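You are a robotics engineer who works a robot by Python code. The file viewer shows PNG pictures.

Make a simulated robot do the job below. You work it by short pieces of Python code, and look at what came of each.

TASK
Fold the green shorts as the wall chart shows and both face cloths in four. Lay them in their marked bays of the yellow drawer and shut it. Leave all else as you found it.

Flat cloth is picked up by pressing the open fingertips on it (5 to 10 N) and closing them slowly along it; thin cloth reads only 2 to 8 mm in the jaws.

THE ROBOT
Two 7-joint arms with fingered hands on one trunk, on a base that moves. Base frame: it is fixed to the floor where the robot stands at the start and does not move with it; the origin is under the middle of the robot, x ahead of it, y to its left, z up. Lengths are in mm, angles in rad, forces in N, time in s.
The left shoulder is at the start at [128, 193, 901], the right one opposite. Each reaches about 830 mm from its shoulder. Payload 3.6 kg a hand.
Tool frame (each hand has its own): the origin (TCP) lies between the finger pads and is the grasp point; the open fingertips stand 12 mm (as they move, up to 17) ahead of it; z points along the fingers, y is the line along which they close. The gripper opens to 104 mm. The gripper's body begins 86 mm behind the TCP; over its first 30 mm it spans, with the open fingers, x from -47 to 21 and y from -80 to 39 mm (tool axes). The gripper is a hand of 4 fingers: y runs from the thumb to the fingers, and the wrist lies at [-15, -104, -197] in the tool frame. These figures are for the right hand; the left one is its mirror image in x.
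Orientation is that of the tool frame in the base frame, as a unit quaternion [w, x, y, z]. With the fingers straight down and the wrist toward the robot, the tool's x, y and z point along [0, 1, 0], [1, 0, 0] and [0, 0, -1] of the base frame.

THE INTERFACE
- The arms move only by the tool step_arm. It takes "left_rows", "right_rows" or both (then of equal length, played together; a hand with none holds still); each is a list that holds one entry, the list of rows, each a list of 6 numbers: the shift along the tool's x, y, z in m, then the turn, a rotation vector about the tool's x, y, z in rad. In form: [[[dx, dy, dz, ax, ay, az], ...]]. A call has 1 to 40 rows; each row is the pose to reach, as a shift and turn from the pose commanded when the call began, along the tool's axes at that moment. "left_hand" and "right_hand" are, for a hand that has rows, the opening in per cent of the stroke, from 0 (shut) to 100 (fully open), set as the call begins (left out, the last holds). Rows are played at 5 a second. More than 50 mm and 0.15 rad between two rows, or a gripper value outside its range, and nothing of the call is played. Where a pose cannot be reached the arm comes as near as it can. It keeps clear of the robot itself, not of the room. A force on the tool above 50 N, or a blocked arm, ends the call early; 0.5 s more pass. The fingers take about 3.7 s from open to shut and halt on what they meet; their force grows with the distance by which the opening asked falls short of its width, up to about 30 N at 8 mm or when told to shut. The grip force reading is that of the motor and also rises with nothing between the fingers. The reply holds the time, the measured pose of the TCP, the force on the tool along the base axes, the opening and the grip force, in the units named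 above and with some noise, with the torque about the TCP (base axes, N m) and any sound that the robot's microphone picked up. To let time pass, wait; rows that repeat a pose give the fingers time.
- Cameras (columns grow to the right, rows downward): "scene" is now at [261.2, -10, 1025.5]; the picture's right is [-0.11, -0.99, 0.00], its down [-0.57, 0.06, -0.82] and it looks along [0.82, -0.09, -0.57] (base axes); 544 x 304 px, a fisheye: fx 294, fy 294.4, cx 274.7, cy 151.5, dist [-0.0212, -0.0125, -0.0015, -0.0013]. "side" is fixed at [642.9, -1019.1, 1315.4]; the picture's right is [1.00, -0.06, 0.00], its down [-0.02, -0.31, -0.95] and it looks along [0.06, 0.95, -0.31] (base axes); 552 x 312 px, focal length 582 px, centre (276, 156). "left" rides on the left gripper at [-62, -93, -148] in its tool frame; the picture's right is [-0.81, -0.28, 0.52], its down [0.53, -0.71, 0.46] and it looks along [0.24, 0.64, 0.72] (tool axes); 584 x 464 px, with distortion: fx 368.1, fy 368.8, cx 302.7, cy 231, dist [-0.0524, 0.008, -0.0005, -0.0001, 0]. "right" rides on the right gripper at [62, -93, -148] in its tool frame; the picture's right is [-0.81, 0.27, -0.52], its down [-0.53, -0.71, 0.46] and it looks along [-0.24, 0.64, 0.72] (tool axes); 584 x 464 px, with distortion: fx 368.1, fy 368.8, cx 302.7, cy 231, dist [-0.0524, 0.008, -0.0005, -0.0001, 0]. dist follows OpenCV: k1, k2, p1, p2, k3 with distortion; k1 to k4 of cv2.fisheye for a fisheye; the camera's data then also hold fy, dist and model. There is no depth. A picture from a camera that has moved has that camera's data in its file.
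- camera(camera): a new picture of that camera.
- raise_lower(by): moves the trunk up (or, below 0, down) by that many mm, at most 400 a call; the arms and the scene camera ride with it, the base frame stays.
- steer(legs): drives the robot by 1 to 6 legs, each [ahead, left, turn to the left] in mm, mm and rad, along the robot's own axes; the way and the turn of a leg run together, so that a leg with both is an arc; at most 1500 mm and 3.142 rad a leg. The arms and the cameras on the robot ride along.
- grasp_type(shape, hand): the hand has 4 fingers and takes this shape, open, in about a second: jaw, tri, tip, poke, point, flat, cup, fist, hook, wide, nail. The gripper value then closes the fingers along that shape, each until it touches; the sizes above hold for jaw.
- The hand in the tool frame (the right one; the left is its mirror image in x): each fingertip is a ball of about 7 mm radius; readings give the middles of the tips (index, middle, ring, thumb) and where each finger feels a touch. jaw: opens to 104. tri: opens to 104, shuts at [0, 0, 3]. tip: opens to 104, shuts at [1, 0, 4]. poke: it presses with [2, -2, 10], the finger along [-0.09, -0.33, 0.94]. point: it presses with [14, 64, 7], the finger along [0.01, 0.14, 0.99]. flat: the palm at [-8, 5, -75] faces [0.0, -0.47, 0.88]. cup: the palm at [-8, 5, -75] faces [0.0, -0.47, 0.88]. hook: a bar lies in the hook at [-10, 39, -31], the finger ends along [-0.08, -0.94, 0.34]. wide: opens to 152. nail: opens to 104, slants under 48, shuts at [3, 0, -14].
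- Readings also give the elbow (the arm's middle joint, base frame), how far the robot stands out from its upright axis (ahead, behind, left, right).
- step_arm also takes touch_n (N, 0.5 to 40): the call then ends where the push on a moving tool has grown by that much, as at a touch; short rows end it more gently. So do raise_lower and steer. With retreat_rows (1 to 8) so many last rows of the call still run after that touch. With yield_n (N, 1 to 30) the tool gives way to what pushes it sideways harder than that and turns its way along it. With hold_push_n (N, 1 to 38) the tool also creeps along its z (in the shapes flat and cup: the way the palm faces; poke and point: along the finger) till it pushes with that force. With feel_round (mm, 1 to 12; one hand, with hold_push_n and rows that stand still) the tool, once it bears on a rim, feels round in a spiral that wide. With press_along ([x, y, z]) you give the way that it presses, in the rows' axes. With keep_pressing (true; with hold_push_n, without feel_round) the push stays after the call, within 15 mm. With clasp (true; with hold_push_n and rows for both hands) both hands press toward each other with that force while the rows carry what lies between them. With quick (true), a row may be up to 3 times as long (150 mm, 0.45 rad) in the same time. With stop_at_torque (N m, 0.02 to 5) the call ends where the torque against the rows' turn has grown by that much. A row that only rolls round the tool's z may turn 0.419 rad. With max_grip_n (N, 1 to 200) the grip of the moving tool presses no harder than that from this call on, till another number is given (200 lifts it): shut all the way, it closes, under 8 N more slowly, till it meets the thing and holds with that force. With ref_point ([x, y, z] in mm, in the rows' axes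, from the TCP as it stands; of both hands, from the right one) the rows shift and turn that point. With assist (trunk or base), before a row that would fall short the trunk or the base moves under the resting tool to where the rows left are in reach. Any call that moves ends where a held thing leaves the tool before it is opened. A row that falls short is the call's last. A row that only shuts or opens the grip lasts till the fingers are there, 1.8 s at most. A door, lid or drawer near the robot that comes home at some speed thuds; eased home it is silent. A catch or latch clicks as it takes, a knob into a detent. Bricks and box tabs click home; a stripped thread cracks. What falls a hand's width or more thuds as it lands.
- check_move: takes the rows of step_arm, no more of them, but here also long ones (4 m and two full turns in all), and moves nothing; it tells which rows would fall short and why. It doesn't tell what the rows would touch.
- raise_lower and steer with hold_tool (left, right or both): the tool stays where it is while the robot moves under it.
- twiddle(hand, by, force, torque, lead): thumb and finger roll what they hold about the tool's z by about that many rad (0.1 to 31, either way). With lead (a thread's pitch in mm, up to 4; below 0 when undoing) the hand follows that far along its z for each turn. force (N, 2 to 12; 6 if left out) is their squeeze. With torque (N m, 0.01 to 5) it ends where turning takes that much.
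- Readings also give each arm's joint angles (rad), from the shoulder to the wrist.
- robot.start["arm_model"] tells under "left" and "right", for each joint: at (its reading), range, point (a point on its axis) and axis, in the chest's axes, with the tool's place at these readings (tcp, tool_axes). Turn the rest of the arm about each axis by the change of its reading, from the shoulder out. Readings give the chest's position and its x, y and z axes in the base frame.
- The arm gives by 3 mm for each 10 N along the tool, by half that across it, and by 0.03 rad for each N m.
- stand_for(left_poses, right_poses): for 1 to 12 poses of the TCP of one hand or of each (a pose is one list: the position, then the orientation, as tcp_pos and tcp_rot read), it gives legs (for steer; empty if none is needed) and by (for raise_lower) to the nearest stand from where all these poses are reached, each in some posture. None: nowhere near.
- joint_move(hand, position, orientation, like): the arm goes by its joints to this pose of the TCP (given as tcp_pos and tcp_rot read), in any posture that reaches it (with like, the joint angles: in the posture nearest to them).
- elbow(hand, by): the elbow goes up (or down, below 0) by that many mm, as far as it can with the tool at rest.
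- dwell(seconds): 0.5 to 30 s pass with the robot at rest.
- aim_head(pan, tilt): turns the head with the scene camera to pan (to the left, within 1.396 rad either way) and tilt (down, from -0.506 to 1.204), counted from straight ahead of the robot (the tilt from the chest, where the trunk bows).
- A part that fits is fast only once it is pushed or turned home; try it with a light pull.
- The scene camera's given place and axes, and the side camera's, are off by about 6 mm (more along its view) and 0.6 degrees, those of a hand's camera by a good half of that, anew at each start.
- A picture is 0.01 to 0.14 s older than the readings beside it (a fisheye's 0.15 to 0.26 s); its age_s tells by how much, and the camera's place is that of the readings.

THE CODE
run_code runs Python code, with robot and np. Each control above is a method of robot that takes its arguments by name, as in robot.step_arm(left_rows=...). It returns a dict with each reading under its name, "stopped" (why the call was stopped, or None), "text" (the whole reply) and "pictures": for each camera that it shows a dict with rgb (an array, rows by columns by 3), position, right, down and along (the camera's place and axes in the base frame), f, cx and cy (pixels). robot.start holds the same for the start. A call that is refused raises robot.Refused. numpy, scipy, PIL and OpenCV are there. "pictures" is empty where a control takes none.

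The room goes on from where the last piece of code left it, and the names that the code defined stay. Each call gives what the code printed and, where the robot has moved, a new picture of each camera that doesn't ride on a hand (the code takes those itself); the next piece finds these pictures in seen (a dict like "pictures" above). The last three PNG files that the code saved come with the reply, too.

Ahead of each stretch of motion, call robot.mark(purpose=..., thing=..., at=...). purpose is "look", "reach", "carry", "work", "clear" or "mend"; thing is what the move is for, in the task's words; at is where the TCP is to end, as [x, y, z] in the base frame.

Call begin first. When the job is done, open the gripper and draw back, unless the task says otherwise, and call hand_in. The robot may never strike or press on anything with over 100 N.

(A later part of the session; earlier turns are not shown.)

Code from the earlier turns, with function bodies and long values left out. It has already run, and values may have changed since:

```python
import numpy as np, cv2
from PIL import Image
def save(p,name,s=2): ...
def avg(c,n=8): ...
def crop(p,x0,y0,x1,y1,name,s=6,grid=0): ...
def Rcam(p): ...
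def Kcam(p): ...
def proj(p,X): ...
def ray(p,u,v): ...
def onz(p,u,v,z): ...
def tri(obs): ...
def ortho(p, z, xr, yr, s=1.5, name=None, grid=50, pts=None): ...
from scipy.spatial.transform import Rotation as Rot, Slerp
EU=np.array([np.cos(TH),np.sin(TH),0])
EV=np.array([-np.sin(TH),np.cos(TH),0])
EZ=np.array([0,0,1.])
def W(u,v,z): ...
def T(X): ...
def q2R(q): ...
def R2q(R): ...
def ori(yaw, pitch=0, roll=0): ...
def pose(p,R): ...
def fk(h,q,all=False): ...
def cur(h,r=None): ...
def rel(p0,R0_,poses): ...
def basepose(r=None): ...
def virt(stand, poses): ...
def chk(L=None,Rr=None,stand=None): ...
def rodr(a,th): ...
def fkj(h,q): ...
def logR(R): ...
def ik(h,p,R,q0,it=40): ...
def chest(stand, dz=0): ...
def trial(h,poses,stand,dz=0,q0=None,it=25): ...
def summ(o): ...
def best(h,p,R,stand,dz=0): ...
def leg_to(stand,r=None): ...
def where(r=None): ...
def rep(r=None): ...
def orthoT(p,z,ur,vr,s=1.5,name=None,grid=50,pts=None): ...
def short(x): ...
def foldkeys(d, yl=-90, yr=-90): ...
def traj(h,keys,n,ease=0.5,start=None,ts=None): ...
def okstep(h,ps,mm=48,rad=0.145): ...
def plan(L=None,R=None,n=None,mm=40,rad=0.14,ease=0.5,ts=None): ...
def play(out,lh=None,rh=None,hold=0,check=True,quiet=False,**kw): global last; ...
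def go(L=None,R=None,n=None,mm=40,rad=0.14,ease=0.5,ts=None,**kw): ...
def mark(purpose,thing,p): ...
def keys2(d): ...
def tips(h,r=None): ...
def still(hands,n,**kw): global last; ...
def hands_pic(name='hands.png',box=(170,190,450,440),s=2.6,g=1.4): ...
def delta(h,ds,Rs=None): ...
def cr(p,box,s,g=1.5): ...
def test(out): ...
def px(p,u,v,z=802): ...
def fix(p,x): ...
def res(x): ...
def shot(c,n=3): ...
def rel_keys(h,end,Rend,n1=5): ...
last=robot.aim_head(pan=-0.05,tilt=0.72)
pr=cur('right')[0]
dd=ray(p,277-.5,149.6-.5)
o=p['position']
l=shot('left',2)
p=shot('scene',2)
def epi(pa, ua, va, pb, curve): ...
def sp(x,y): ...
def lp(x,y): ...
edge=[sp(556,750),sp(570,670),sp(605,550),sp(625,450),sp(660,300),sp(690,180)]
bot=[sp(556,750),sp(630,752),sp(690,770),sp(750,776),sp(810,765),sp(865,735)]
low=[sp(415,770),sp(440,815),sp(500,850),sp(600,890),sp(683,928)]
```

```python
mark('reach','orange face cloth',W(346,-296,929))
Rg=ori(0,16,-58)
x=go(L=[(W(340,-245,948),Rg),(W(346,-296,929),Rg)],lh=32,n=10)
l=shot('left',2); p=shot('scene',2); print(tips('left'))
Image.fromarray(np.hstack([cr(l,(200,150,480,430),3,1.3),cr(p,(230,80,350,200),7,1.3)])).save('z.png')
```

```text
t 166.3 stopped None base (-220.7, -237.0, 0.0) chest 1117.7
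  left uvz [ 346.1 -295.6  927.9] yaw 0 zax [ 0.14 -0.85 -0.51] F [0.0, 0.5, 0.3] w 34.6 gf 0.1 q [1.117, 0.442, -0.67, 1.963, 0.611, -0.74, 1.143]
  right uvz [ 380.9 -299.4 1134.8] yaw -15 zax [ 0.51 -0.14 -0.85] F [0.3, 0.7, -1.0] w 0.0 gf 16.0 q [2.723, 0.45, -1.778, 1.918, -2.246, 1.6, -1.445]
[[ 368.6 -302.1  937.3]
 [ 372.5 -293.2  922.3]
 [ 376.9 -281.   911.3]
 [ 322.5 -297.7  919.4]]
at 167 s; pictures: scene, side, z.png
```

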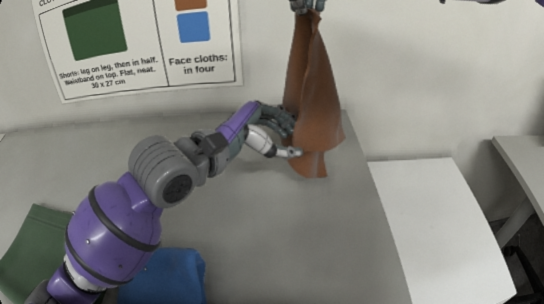

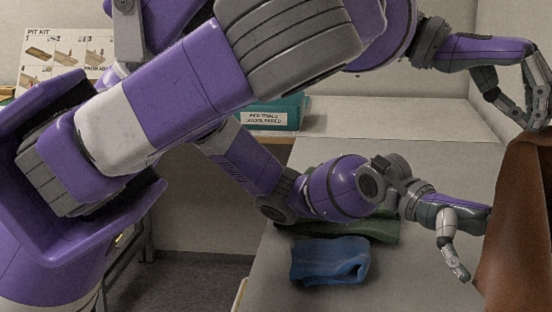

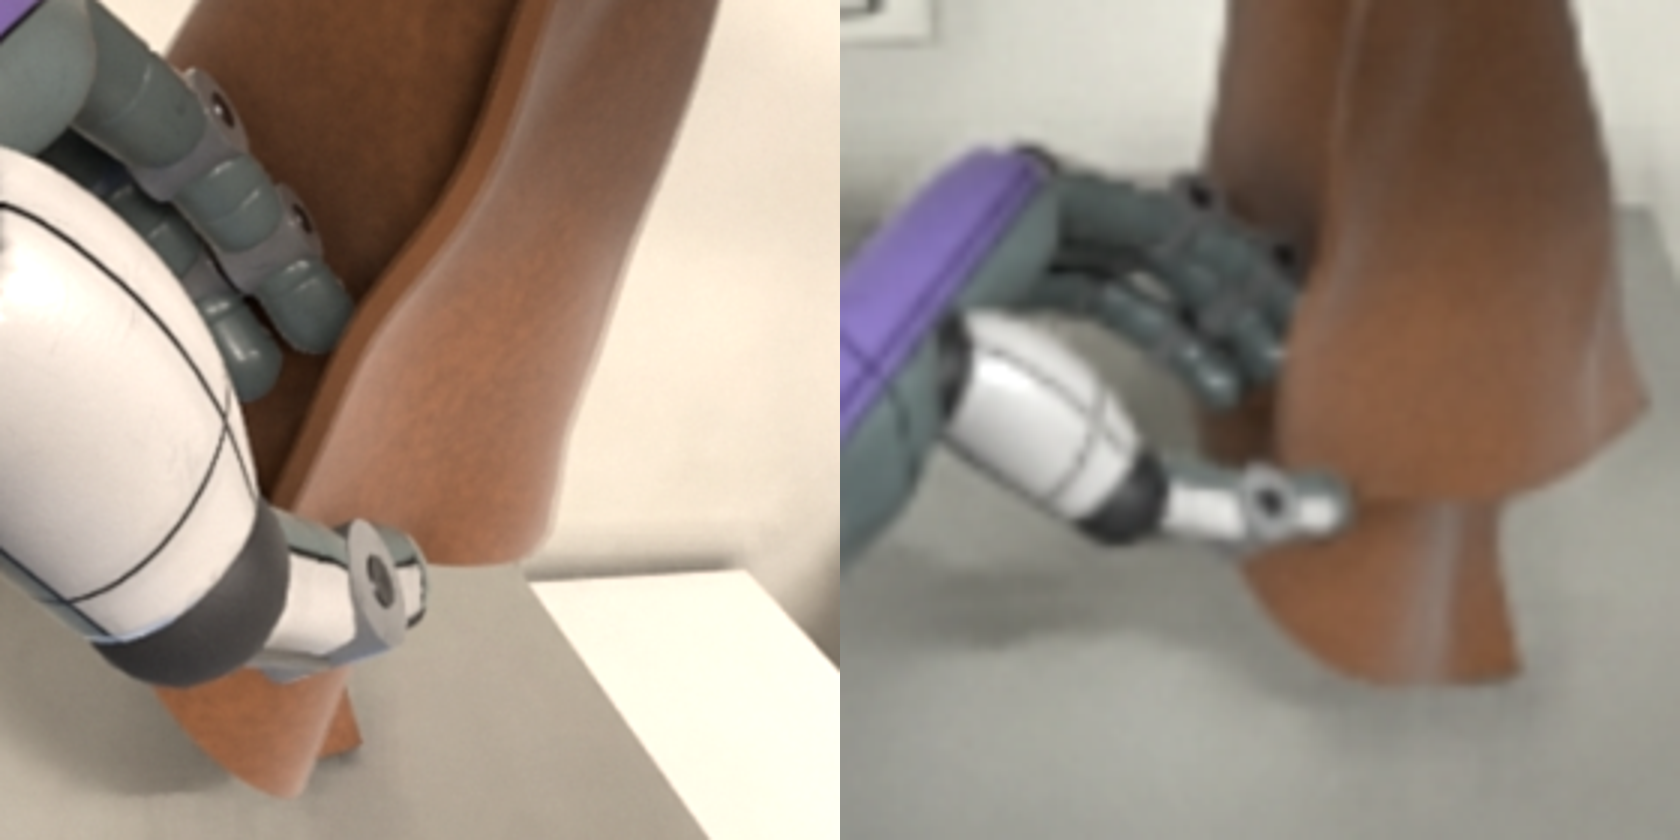

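```python
l=shot('left',2); p=shot('scene',2)
def sp(x,y): return (230+(x-840)/7-.5,80+y/7-.5)
def lp(x,y): return (200+x/3-.5,150+y/3-.5)
edge=[sp(1278,490),sp(1278,400),sp(1295,310),sp(1320,240),sp(1340,100),sp(1355,0)]
pl,Rl=cur('left')
for b in ((280,490),(320,400),(360,315),(440,210),(500,70)):
    X,e=epi(l,*lp(*b),p,edge); print('edge',X,e,'tool',(Rl.T@(W(*X)-pl)).round(1))
Image.fromarray(np.hstack([cr(l,(200,150,480,430),3,1.3),cr(p,(230,80,350,200),7,1.3)])).save('z.png')
```

```text
edge [ 345.1 -290.9  918.3] 0.1 tool [10.1 -3.5  0.7]
edge [ 344.4 -290.9  937.5] 0.1 tool [-5.7  1.  -9.1]
edge [ 346.1 -293.   952.7] 0.0 tool [-18.9   6.7 -14.8]
edge [ 342.4 -296.5  973.8] 0.1 tool [-38.9   8.8 -23.1]
edge [ 347.  -300.1  994.8] 0.0 tool [-56.9  18.8 -30.1]
at 171 s; pictures: z.png
```

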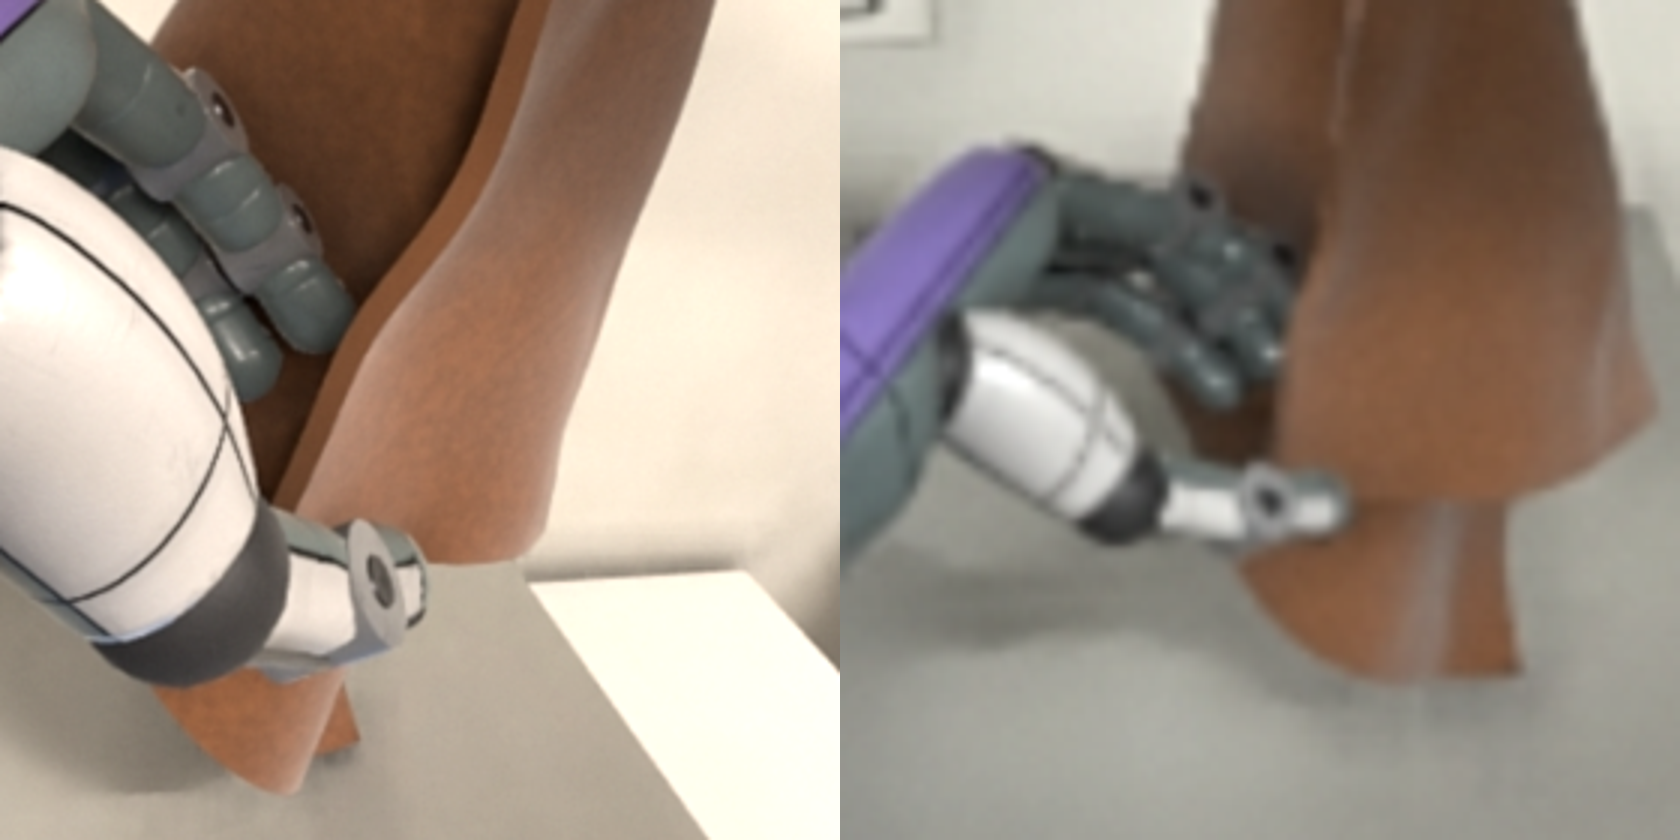

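```python
mark('work','orange face cloth',W(341,-312,931))
ds=[(-1.5,-5,1),(-3.5,-11,2),(-5,-16,3)]+[(-5,-16,3)]*5
play({'left':delta('left',ds)},lh=0,max_grip_n=16)
l=shot('left',2); p=shot('scene',2); print(tips('left'),last['left_fingertips'])
Image.fromarray(np.hstack([cr(l,(200,150,480,430),3,1.3),cr(p,(230,80,350,200),7,1.3)])).save('z.png')
```

```text
t 172.7 stopped None base (-220.7, -237.0, 0.0) chest 1117.7
  left uvz [ 341.1 -311.7  930.8] yaw 0 zax [ 0.14 -0.85 -0.51] F [0.2, 0.6, 0.3] w 0.0 gf 14.1 q [1.114, 0.393, -0.679, 1.972, 0.557, -0.775, 1.164]
  right uvz [ 380.9 -299.4 1134.8] yaw -15 zax [ 0.51 -0.14 -0.85] F [0.6, 0.8, -0.9] w 0.0 gf 16.1 q [2.723, 0.45, -1.778, 1.918, -2.246, 1.6, -1.445]
[[ 344.4 -318.1  934.9]
 [ 345.9 -309.   920.7]
 [ 349.1 -297.3  907.7]
 [ 331.3 -315.4  926.4]] [[-6.0, 4.3, 3.8], [10.8, 1.9, 3.5], [28.3, 1.5, 0.7], [-0.6, -10.6, 4.0]]
at 173 s; pictures: scene, side, z.png
```

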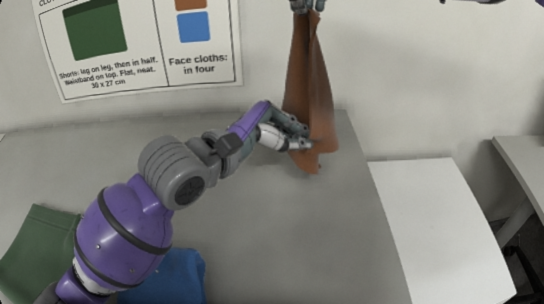

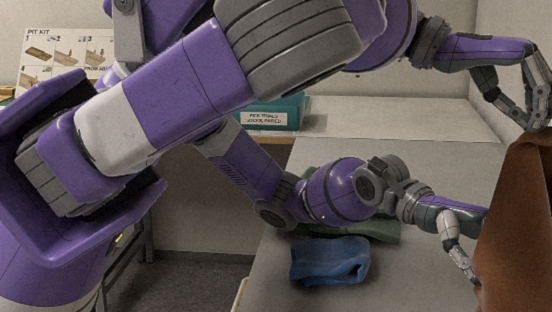

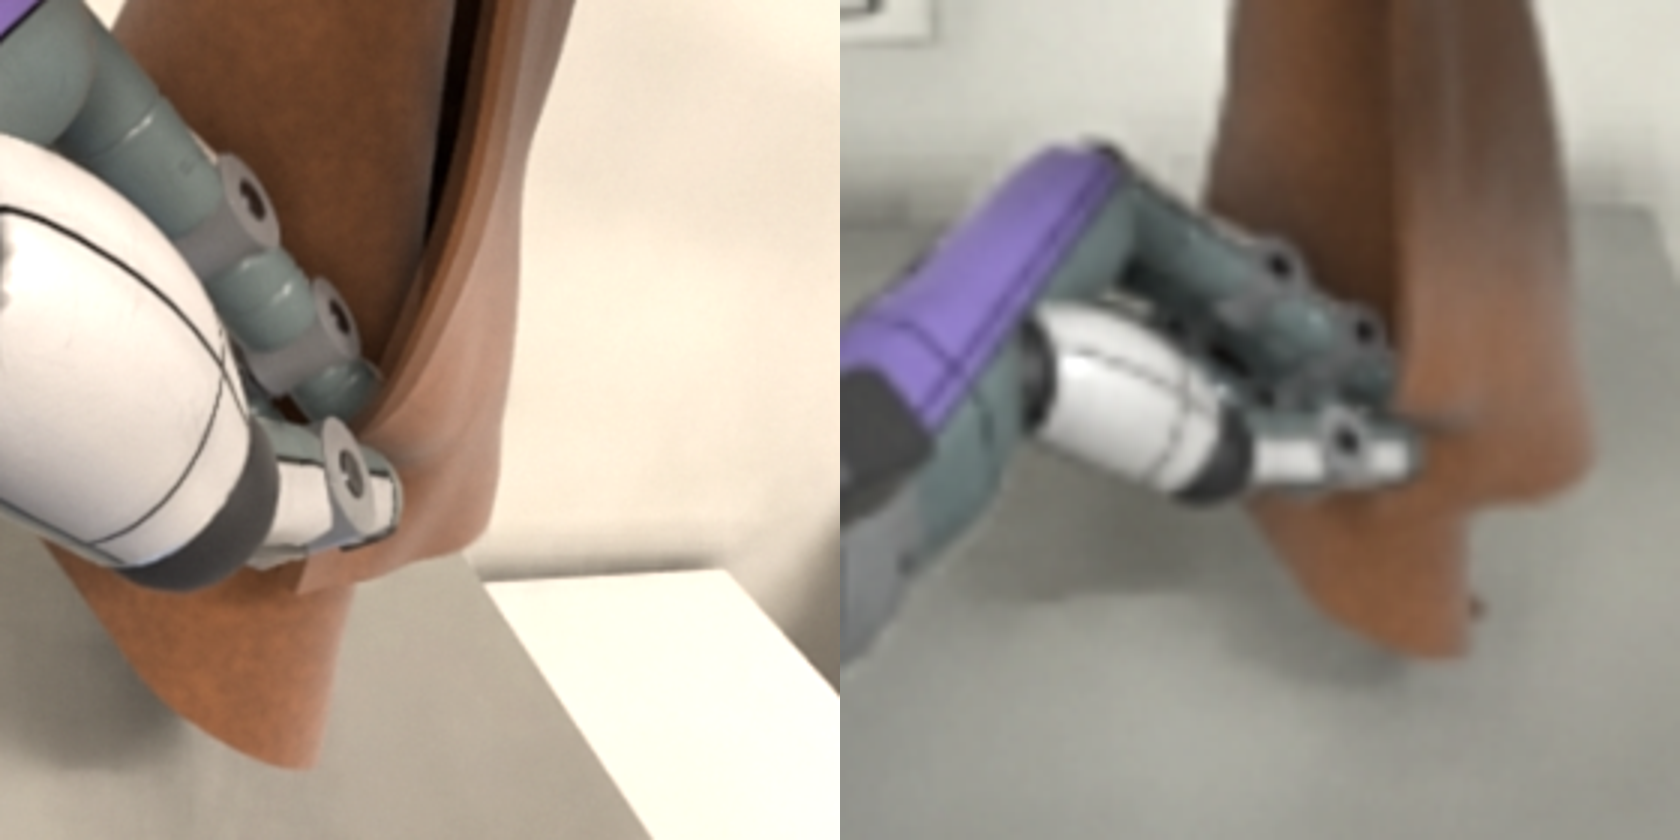

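```python
n=20; pl,Rl=cur('left'); pr,Rr=cur('right'); d0=pl-pr; L0=np.linalg.norm(d0)
pre_=W(410,-385,1095); sl=Slerp([0,1],Rot.from_matrix([Rl,ori(0,22,-8)])); sr=Slerp([0,1],Rot.from_matrix([Rr,ori(0,22,0)]))
axv=np.cross(d0/L0,EV); ang=np.arccos(d0@EV/L0); axv/=np.linalg.norm(axv)
Lp=[];Rp=[]
for i in range(1,n+1):
    x=i/n; s_=0.4*x+0.6*(0.5-0.5*np.cos(np.pi*x))
    q=pr+(pre_-pr)*s_; Rp.append((q,sr(s_).as_matrix())); Lp.append((q+rodr(axv,ang*s_)@d0*(1-0.02*np.sin(np.pi*s_)),sl(s_).as_matrix()))
mark('work','orange face cloth',Lp[-1][0])
x=play({'left':Lp,'right':Rp})
p=shot('scene',2); save(p,'scene.png',2.5)
hands_pic(box=(0,0,584,464),s=1.3,g=1.2)
```

```text
t 177.7 stopped None base (-220.7, -237.0, 0.0) chest 1117.8
  left uvz [ 409.7 -179.1 1095.5] yaw -0 zax [ 0.37 -0.14 -0.92] F [-1.4, -5.3, -0.7] w 0.0 gf 16.1 q [1.873, 0.447, -0.792, 1.859, 0.588, -1.627, 0.932]
  right uvz [ 410.1 -382.7 1095.8] yaw 1 zax [ 0.38  0.   -0.93] F [2.0, 6.1, -0.2] w 0.0 gf 16.1 q [2.583, 0.812, -1.712, 1.894, -2.161, 1.19, -1.922]
at 179 s; pictures: scene, side, scene.png, hands.png
```

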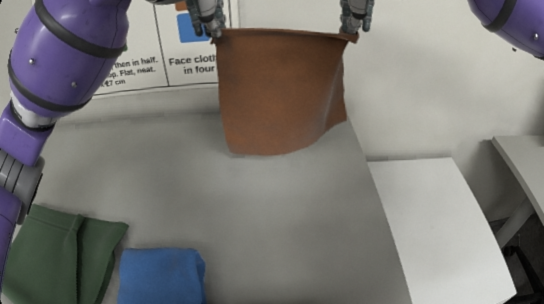

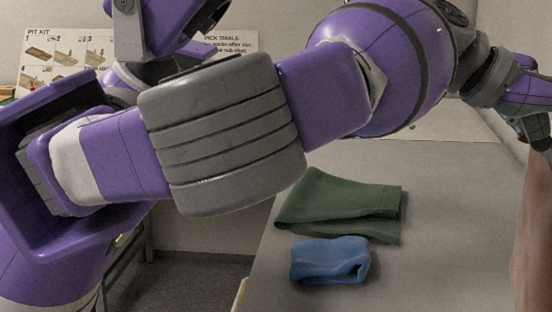

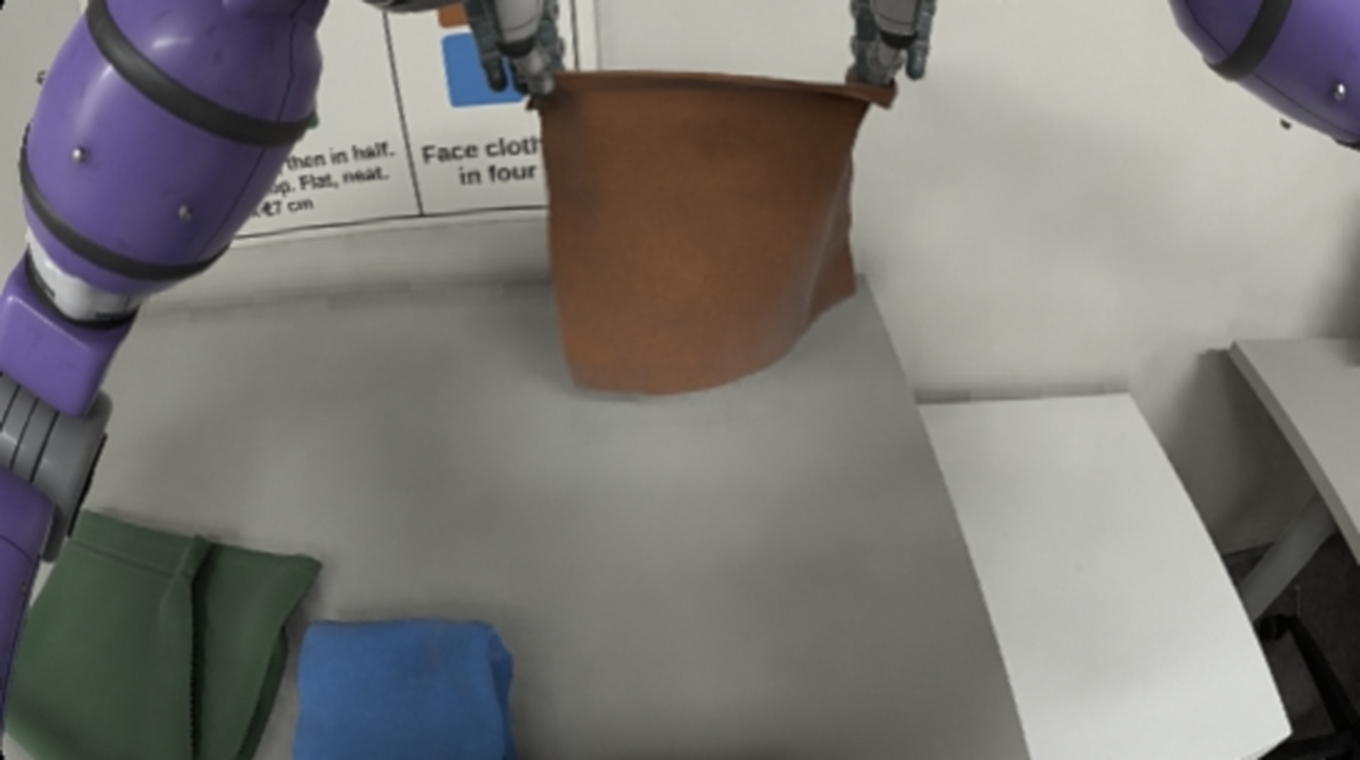

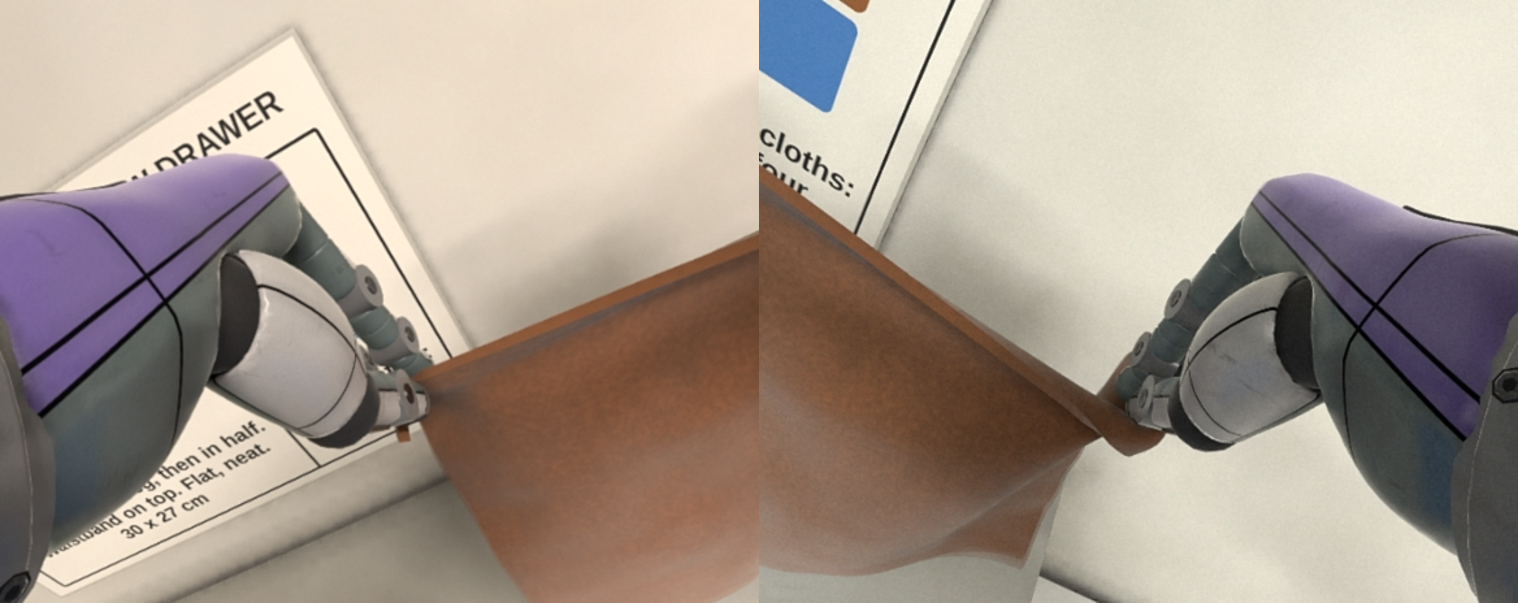

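```python
mark('work','orange face cloth',W(238,-190,820))
A=plan(L=[(W(518,-190,1088),ori(-15,18,-5))],R=[(W(518,-389,1088),ori(-50,22,0))],n=9,ease=0.8)
ks=[(497,1057,-16,16,-53,20,200),(452,1026,-18,14,-58,16,202),(350,918,-20,8,-68,8,206),(265,836,-20,5,-74,3,208),(238,820,-20,5,-75,2,208)]
Lp=A['left']+traj('left',[(W(u,-190,z),ori(a,b,-4)) for u,z,a,b,c_,d_,w in ks],22,ease=0.4,start=A['left'][-1],ts=[0,.1,.24,.62,.92,1])
Rp=A['right']+traj('right',[(W(u,-190-w,z),ori(c_,d_,0)) for u,z,a,b,c_,d_,w in ks],22,ease=0.4,start=A['right'][-1],ts=[0,.1,.24,.62,.92,1])
res_=test({'left':Lp,'right':Rp}); print(res_)
if res_=='OK':
    x=play(A,check=False)
    p=shot('scene',2); save(p,'scene.png',2.5)
    hands_pic(box=(0,0,584,464),s=1.3,g=1.2)
```

```text
OK
t 181.0 stopped None base (-220.7, -237.0, 0.0) chest 1117.9
  left uvz [ 517.3 -188.9 1088.5] yaw -15 zax [ 0.28 -0.16 -0.95] F [-0.6, -0.7, -0.4] w 0.0 gf 15.9 q [1.997, 0.279, -0.784, 1.197, 0.784, -1.276, 0.41]
  right uvz [ 518.4 -391.6 1088.6] yaw -50 zax [ 0.24 -0.29 -0.93] F [0.6, 1.4, -0.2] w 0.0 gf 16.5 q [2.459, 0.106, -1.805, 0.843, -2.227, 1.627, -1.621]
at 182 s; pictures: scene, side, scene.png, hands.png
```

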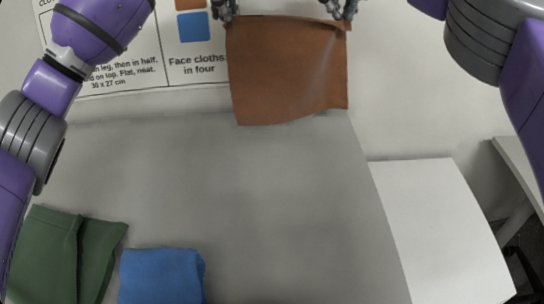

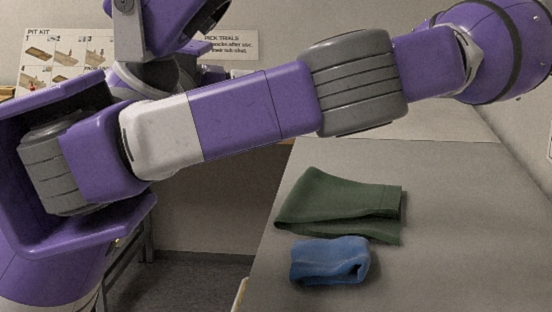

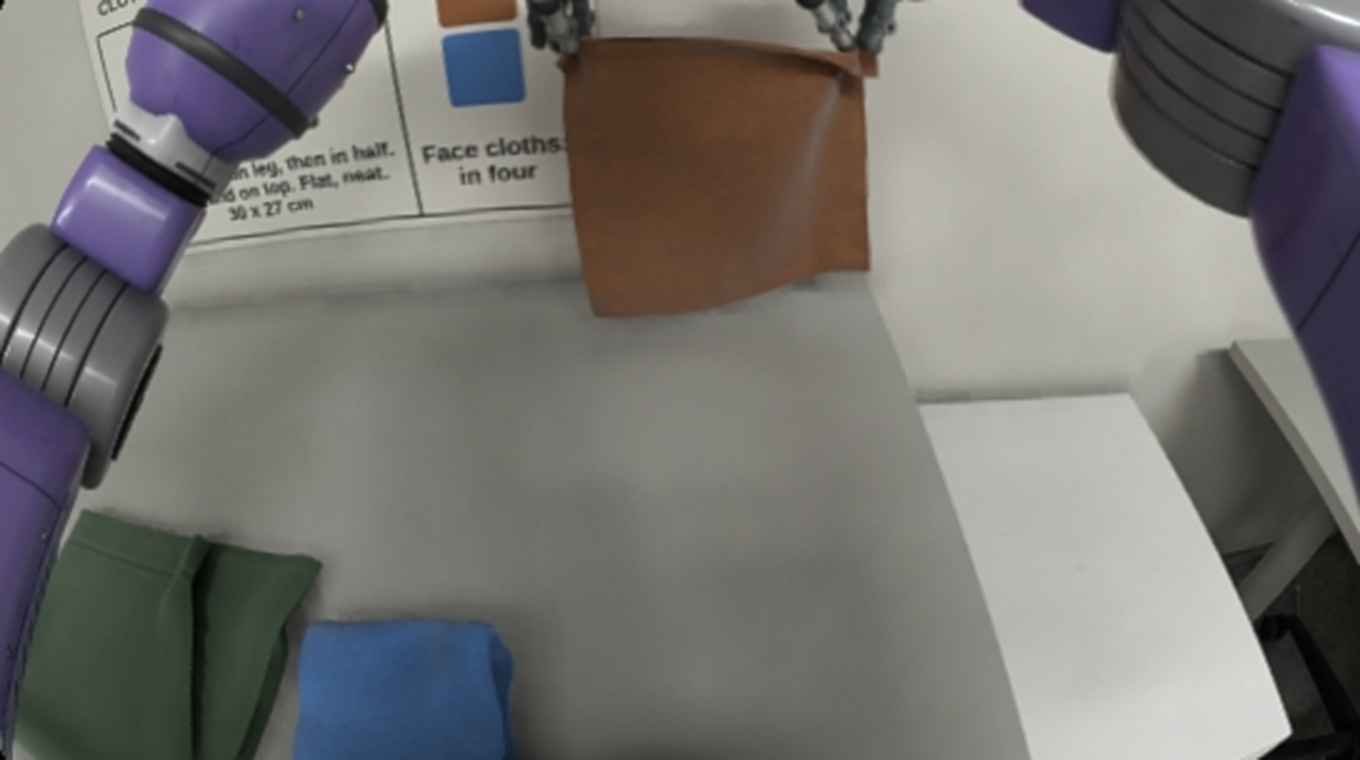

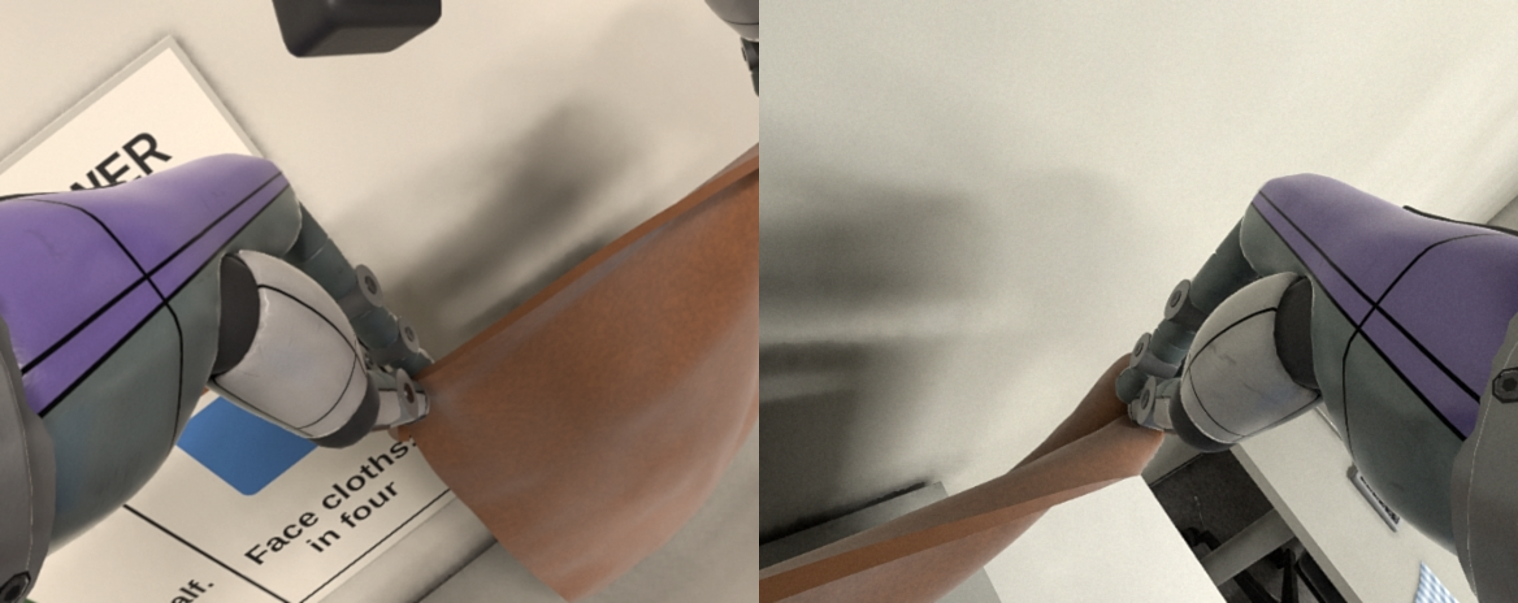

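```python
ks=[(497,1057,-16,16,-53,20,202),(452,1026,-18,14,-58,16,203),(350,918,-20,8,-68,8,205),(265,836,-20,5,-74,3,207),(238,820,-20,5,-75,2,207)]
tt=[0,.1,.24,.62,.92,1]
x=go(L=[(W(u,-189,z),ori(a,b,-4)) for u,z,a,b,c_,d_,w in ks],R=[(W(u,-189-w,z),ori(c_,d_,0)) for u,z,a,b,c_,d_,w in ks],n=22,ease=0.4,ts=tt)
p=shot('scene',2); save(p,'scene.png',2.5)
hands_pic(box=(0,0,584,464),s=1.3,g=1.2)
```

```text
t 186.8 stopped None base (-220.7, -237.0, 0.0) chest 1117.0
  left uvz [ 238.1 -188.3  820.6] yaw -20 zax [ 0.06 -0.1  -0.99] F [0.0, -0.3, -0.1] w 0.0 gf 16.1 q [1.241, 0.709, -0.974, 2.311, 0.485, -1.421, 0.913]
  right uvz [ 237.9 -397.1  818.6] yaw -75 zax [ 0.01 -0.03 -1.  ] F [0.3, 0.1, 0.8] w 0.0 gf 15.2 q [2.283, 0.478, -2.061, 2.019, -1.833, 1.787, -0.29]
at 187 s; pictures: scene, side, scene.png, hands.png
```

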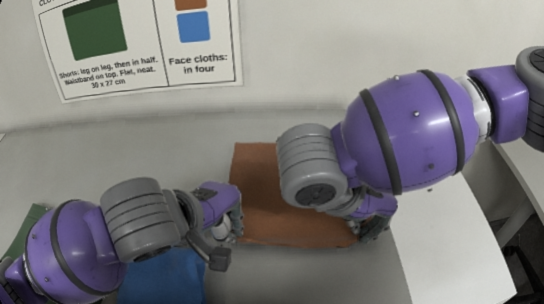

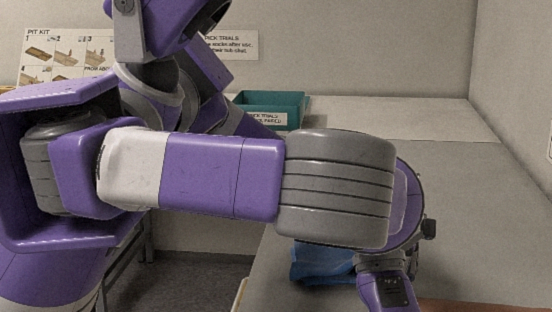

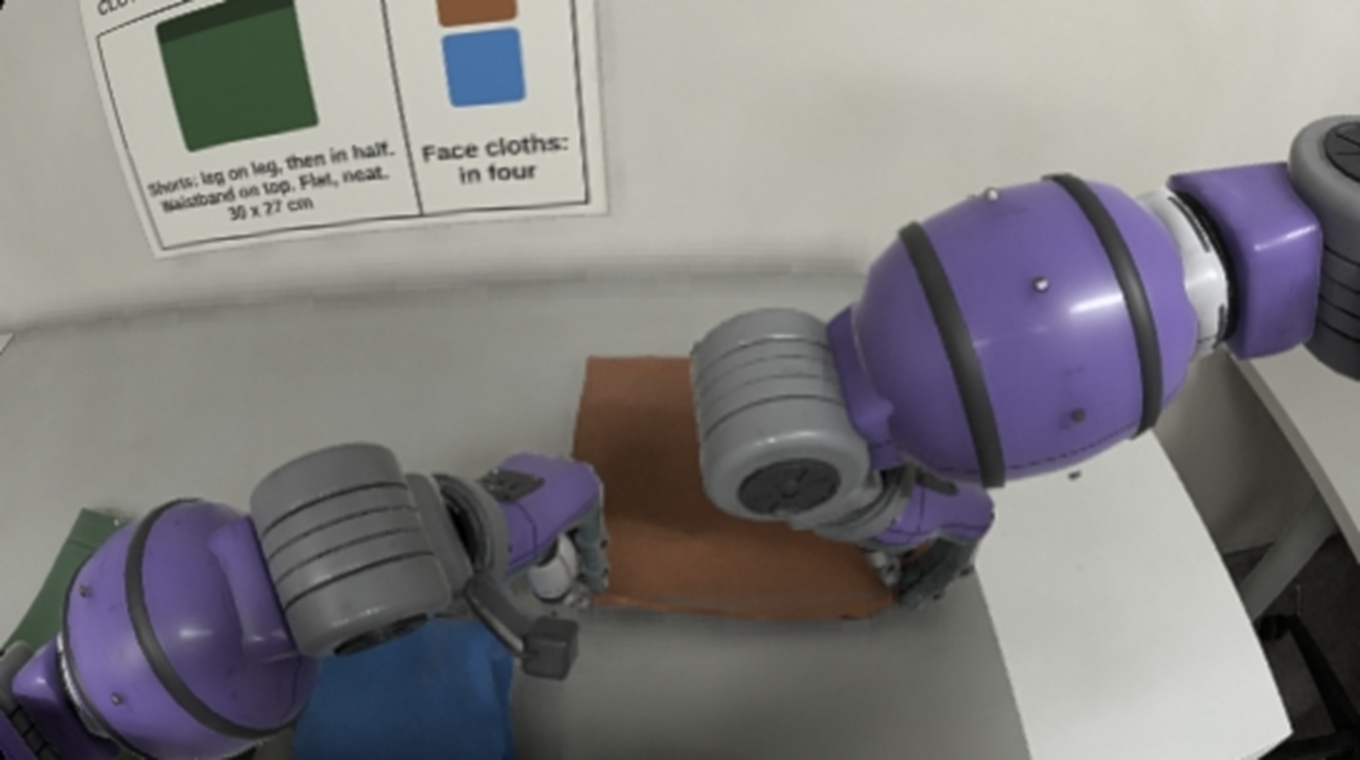

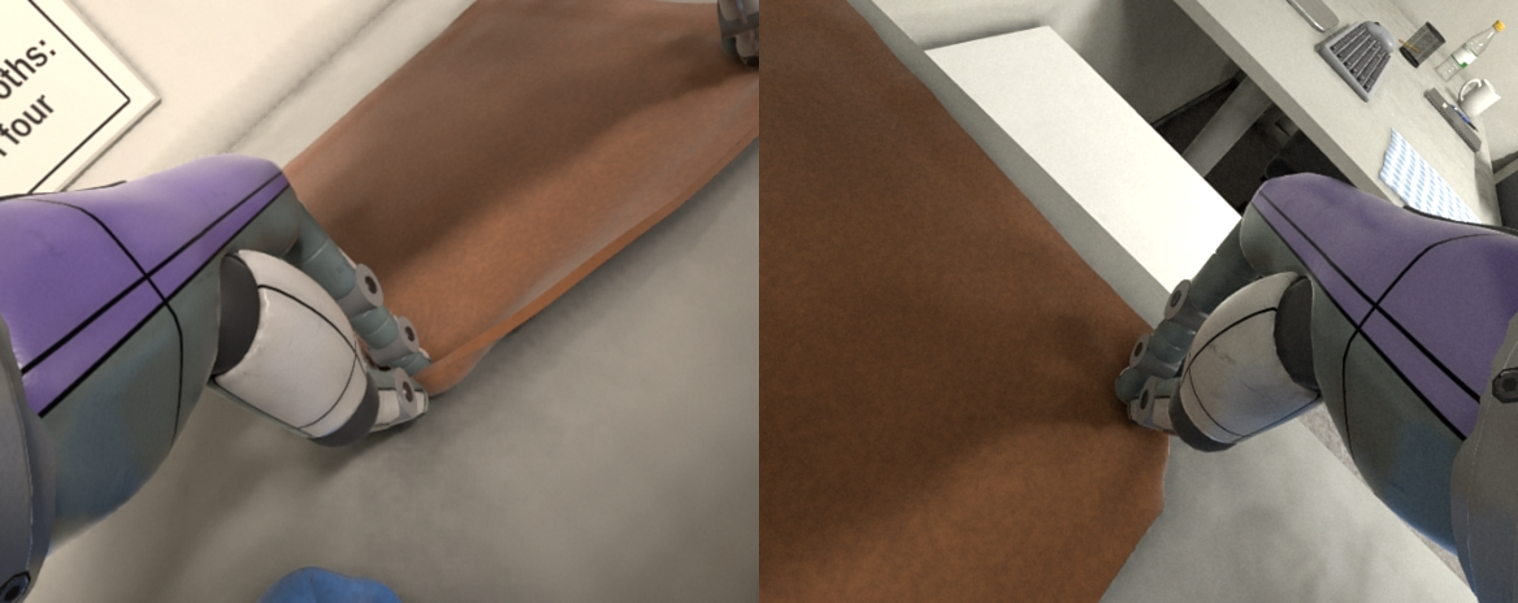

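```python
mark('clear','orange face cloth',W(320,-200,915))
out={}
for h,end in (('left',(320,-195,915)),('right',(320,-390,915))):
    a=delta(h,[(-1.0*(i+1) if h=='left' else 0,0,1.5*(i+1)) for i in range(4)])
    out[h]=a+traj(h,[(a[-1][0]+40*EZ,a[-1][1]),(W(*end),ori(0,2))],14,start=a[-1],ts=[0,0.2,1])
x=play(out,lh=55,rh=55)
p=shot('scene',4); l=shot('left'); r_=shot('right')
Image.fromarray(np.hstack([orthoT(q,804,(180,550),(-470,-110),1.45) for q in (p,l,r_)])).save('o1.png')
save(p,'scene.png',2.5)
```

```text
t 190.9 stopped None base (-220.7, -237.0, 0.0) chest 1117.7
  left uvz [ 320.3 -195.5  914.2] yaw 0 zax [ 0.03 -0.   -1.  ] F [0.3, -0.1, -0.2] w 56.5 gf 0.1 q [1.59, 0.421, -0.937, 2.019, 0.548, -1.848, 1.065]
  right uvz [ 321.1 -390.4  915.2] yaw -0 zax [ 0.04  0.   -1.  ] F [0.0, -0.1, -0.1] w 56.9 gf 0.0 q [2.574, 0.848, -2.098, 2.121, -2.136, 1.086, -1.682]
at 191 s; pictures: scene, side, o1.png, scene.png
```

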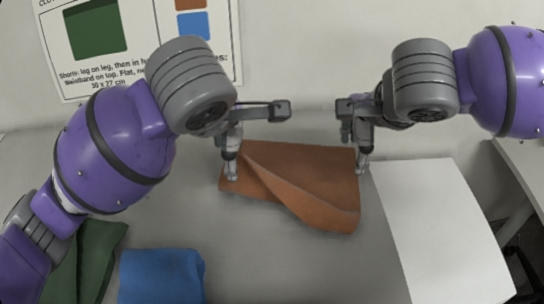

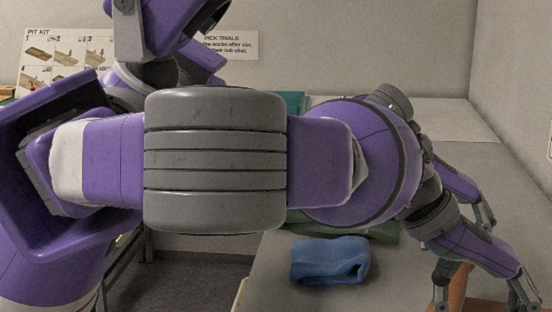

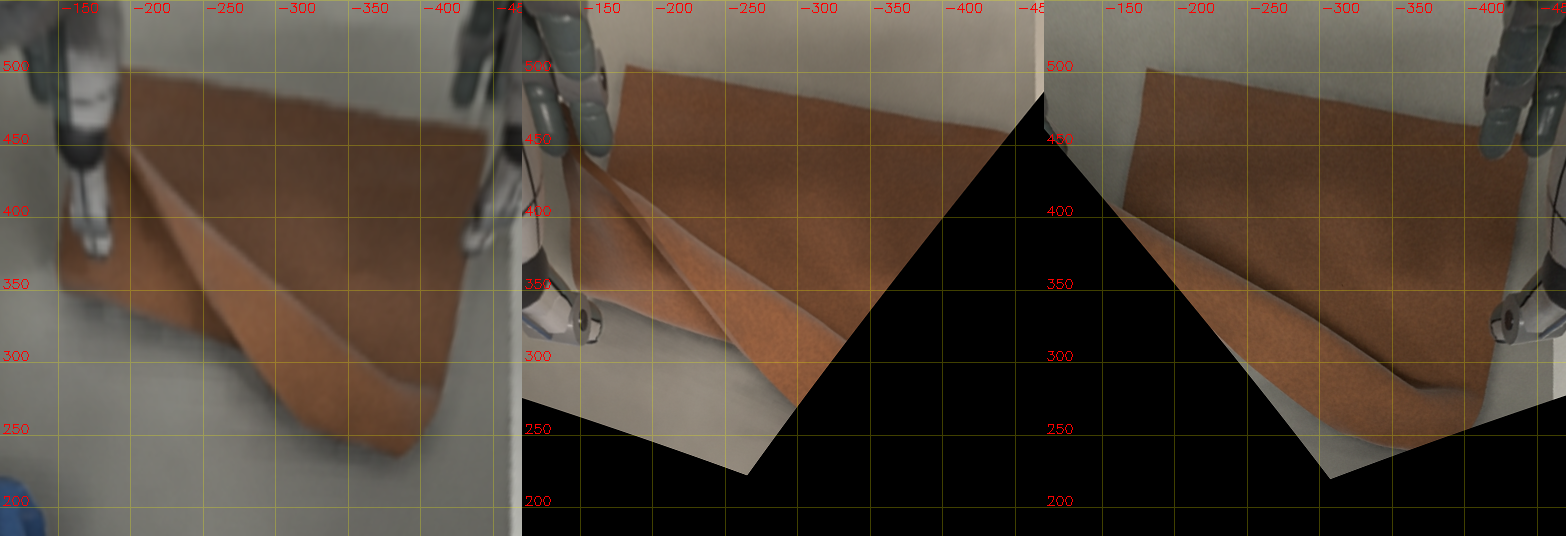

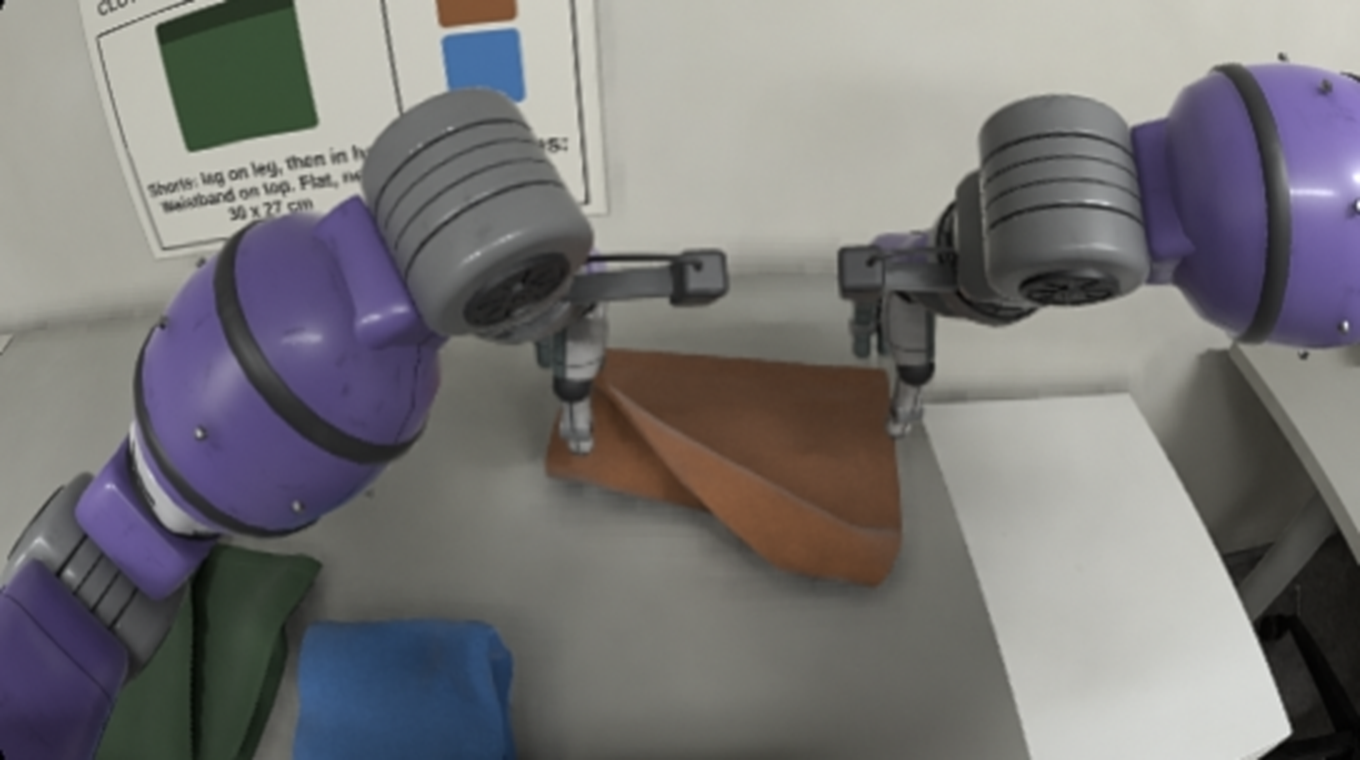

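```python
d=shot('side'); print(last['left_fingertips'],tips('left'))
Image.fromarray(np.hstack([cr(l,(200,150,450,400),3,1.3),cr(d,(420,190,552,312),6,1.4)[:732].repeat(1,0)[:750] if False else np.pad(cr(d,(420,190,552,312),6,1.4),((0,18),(0,0),(0,0)))])).save('z.png')
save(r_,'right.png',2)
```

```text
[[-6.2, 35.2, 3.2], [10.5, 34.8, 3.6], [26.9, 35.8, 1.1], [0.0, -35.9, 2.9]] [[ 355.6 -201.7  912.2]
 [ 355.2 -185.   911.8]
 [ 356.1 -168.6  914.3]
 [ 284.6 -195.6  910.1]]
at 191 s; pictures: z.png, right.png
```

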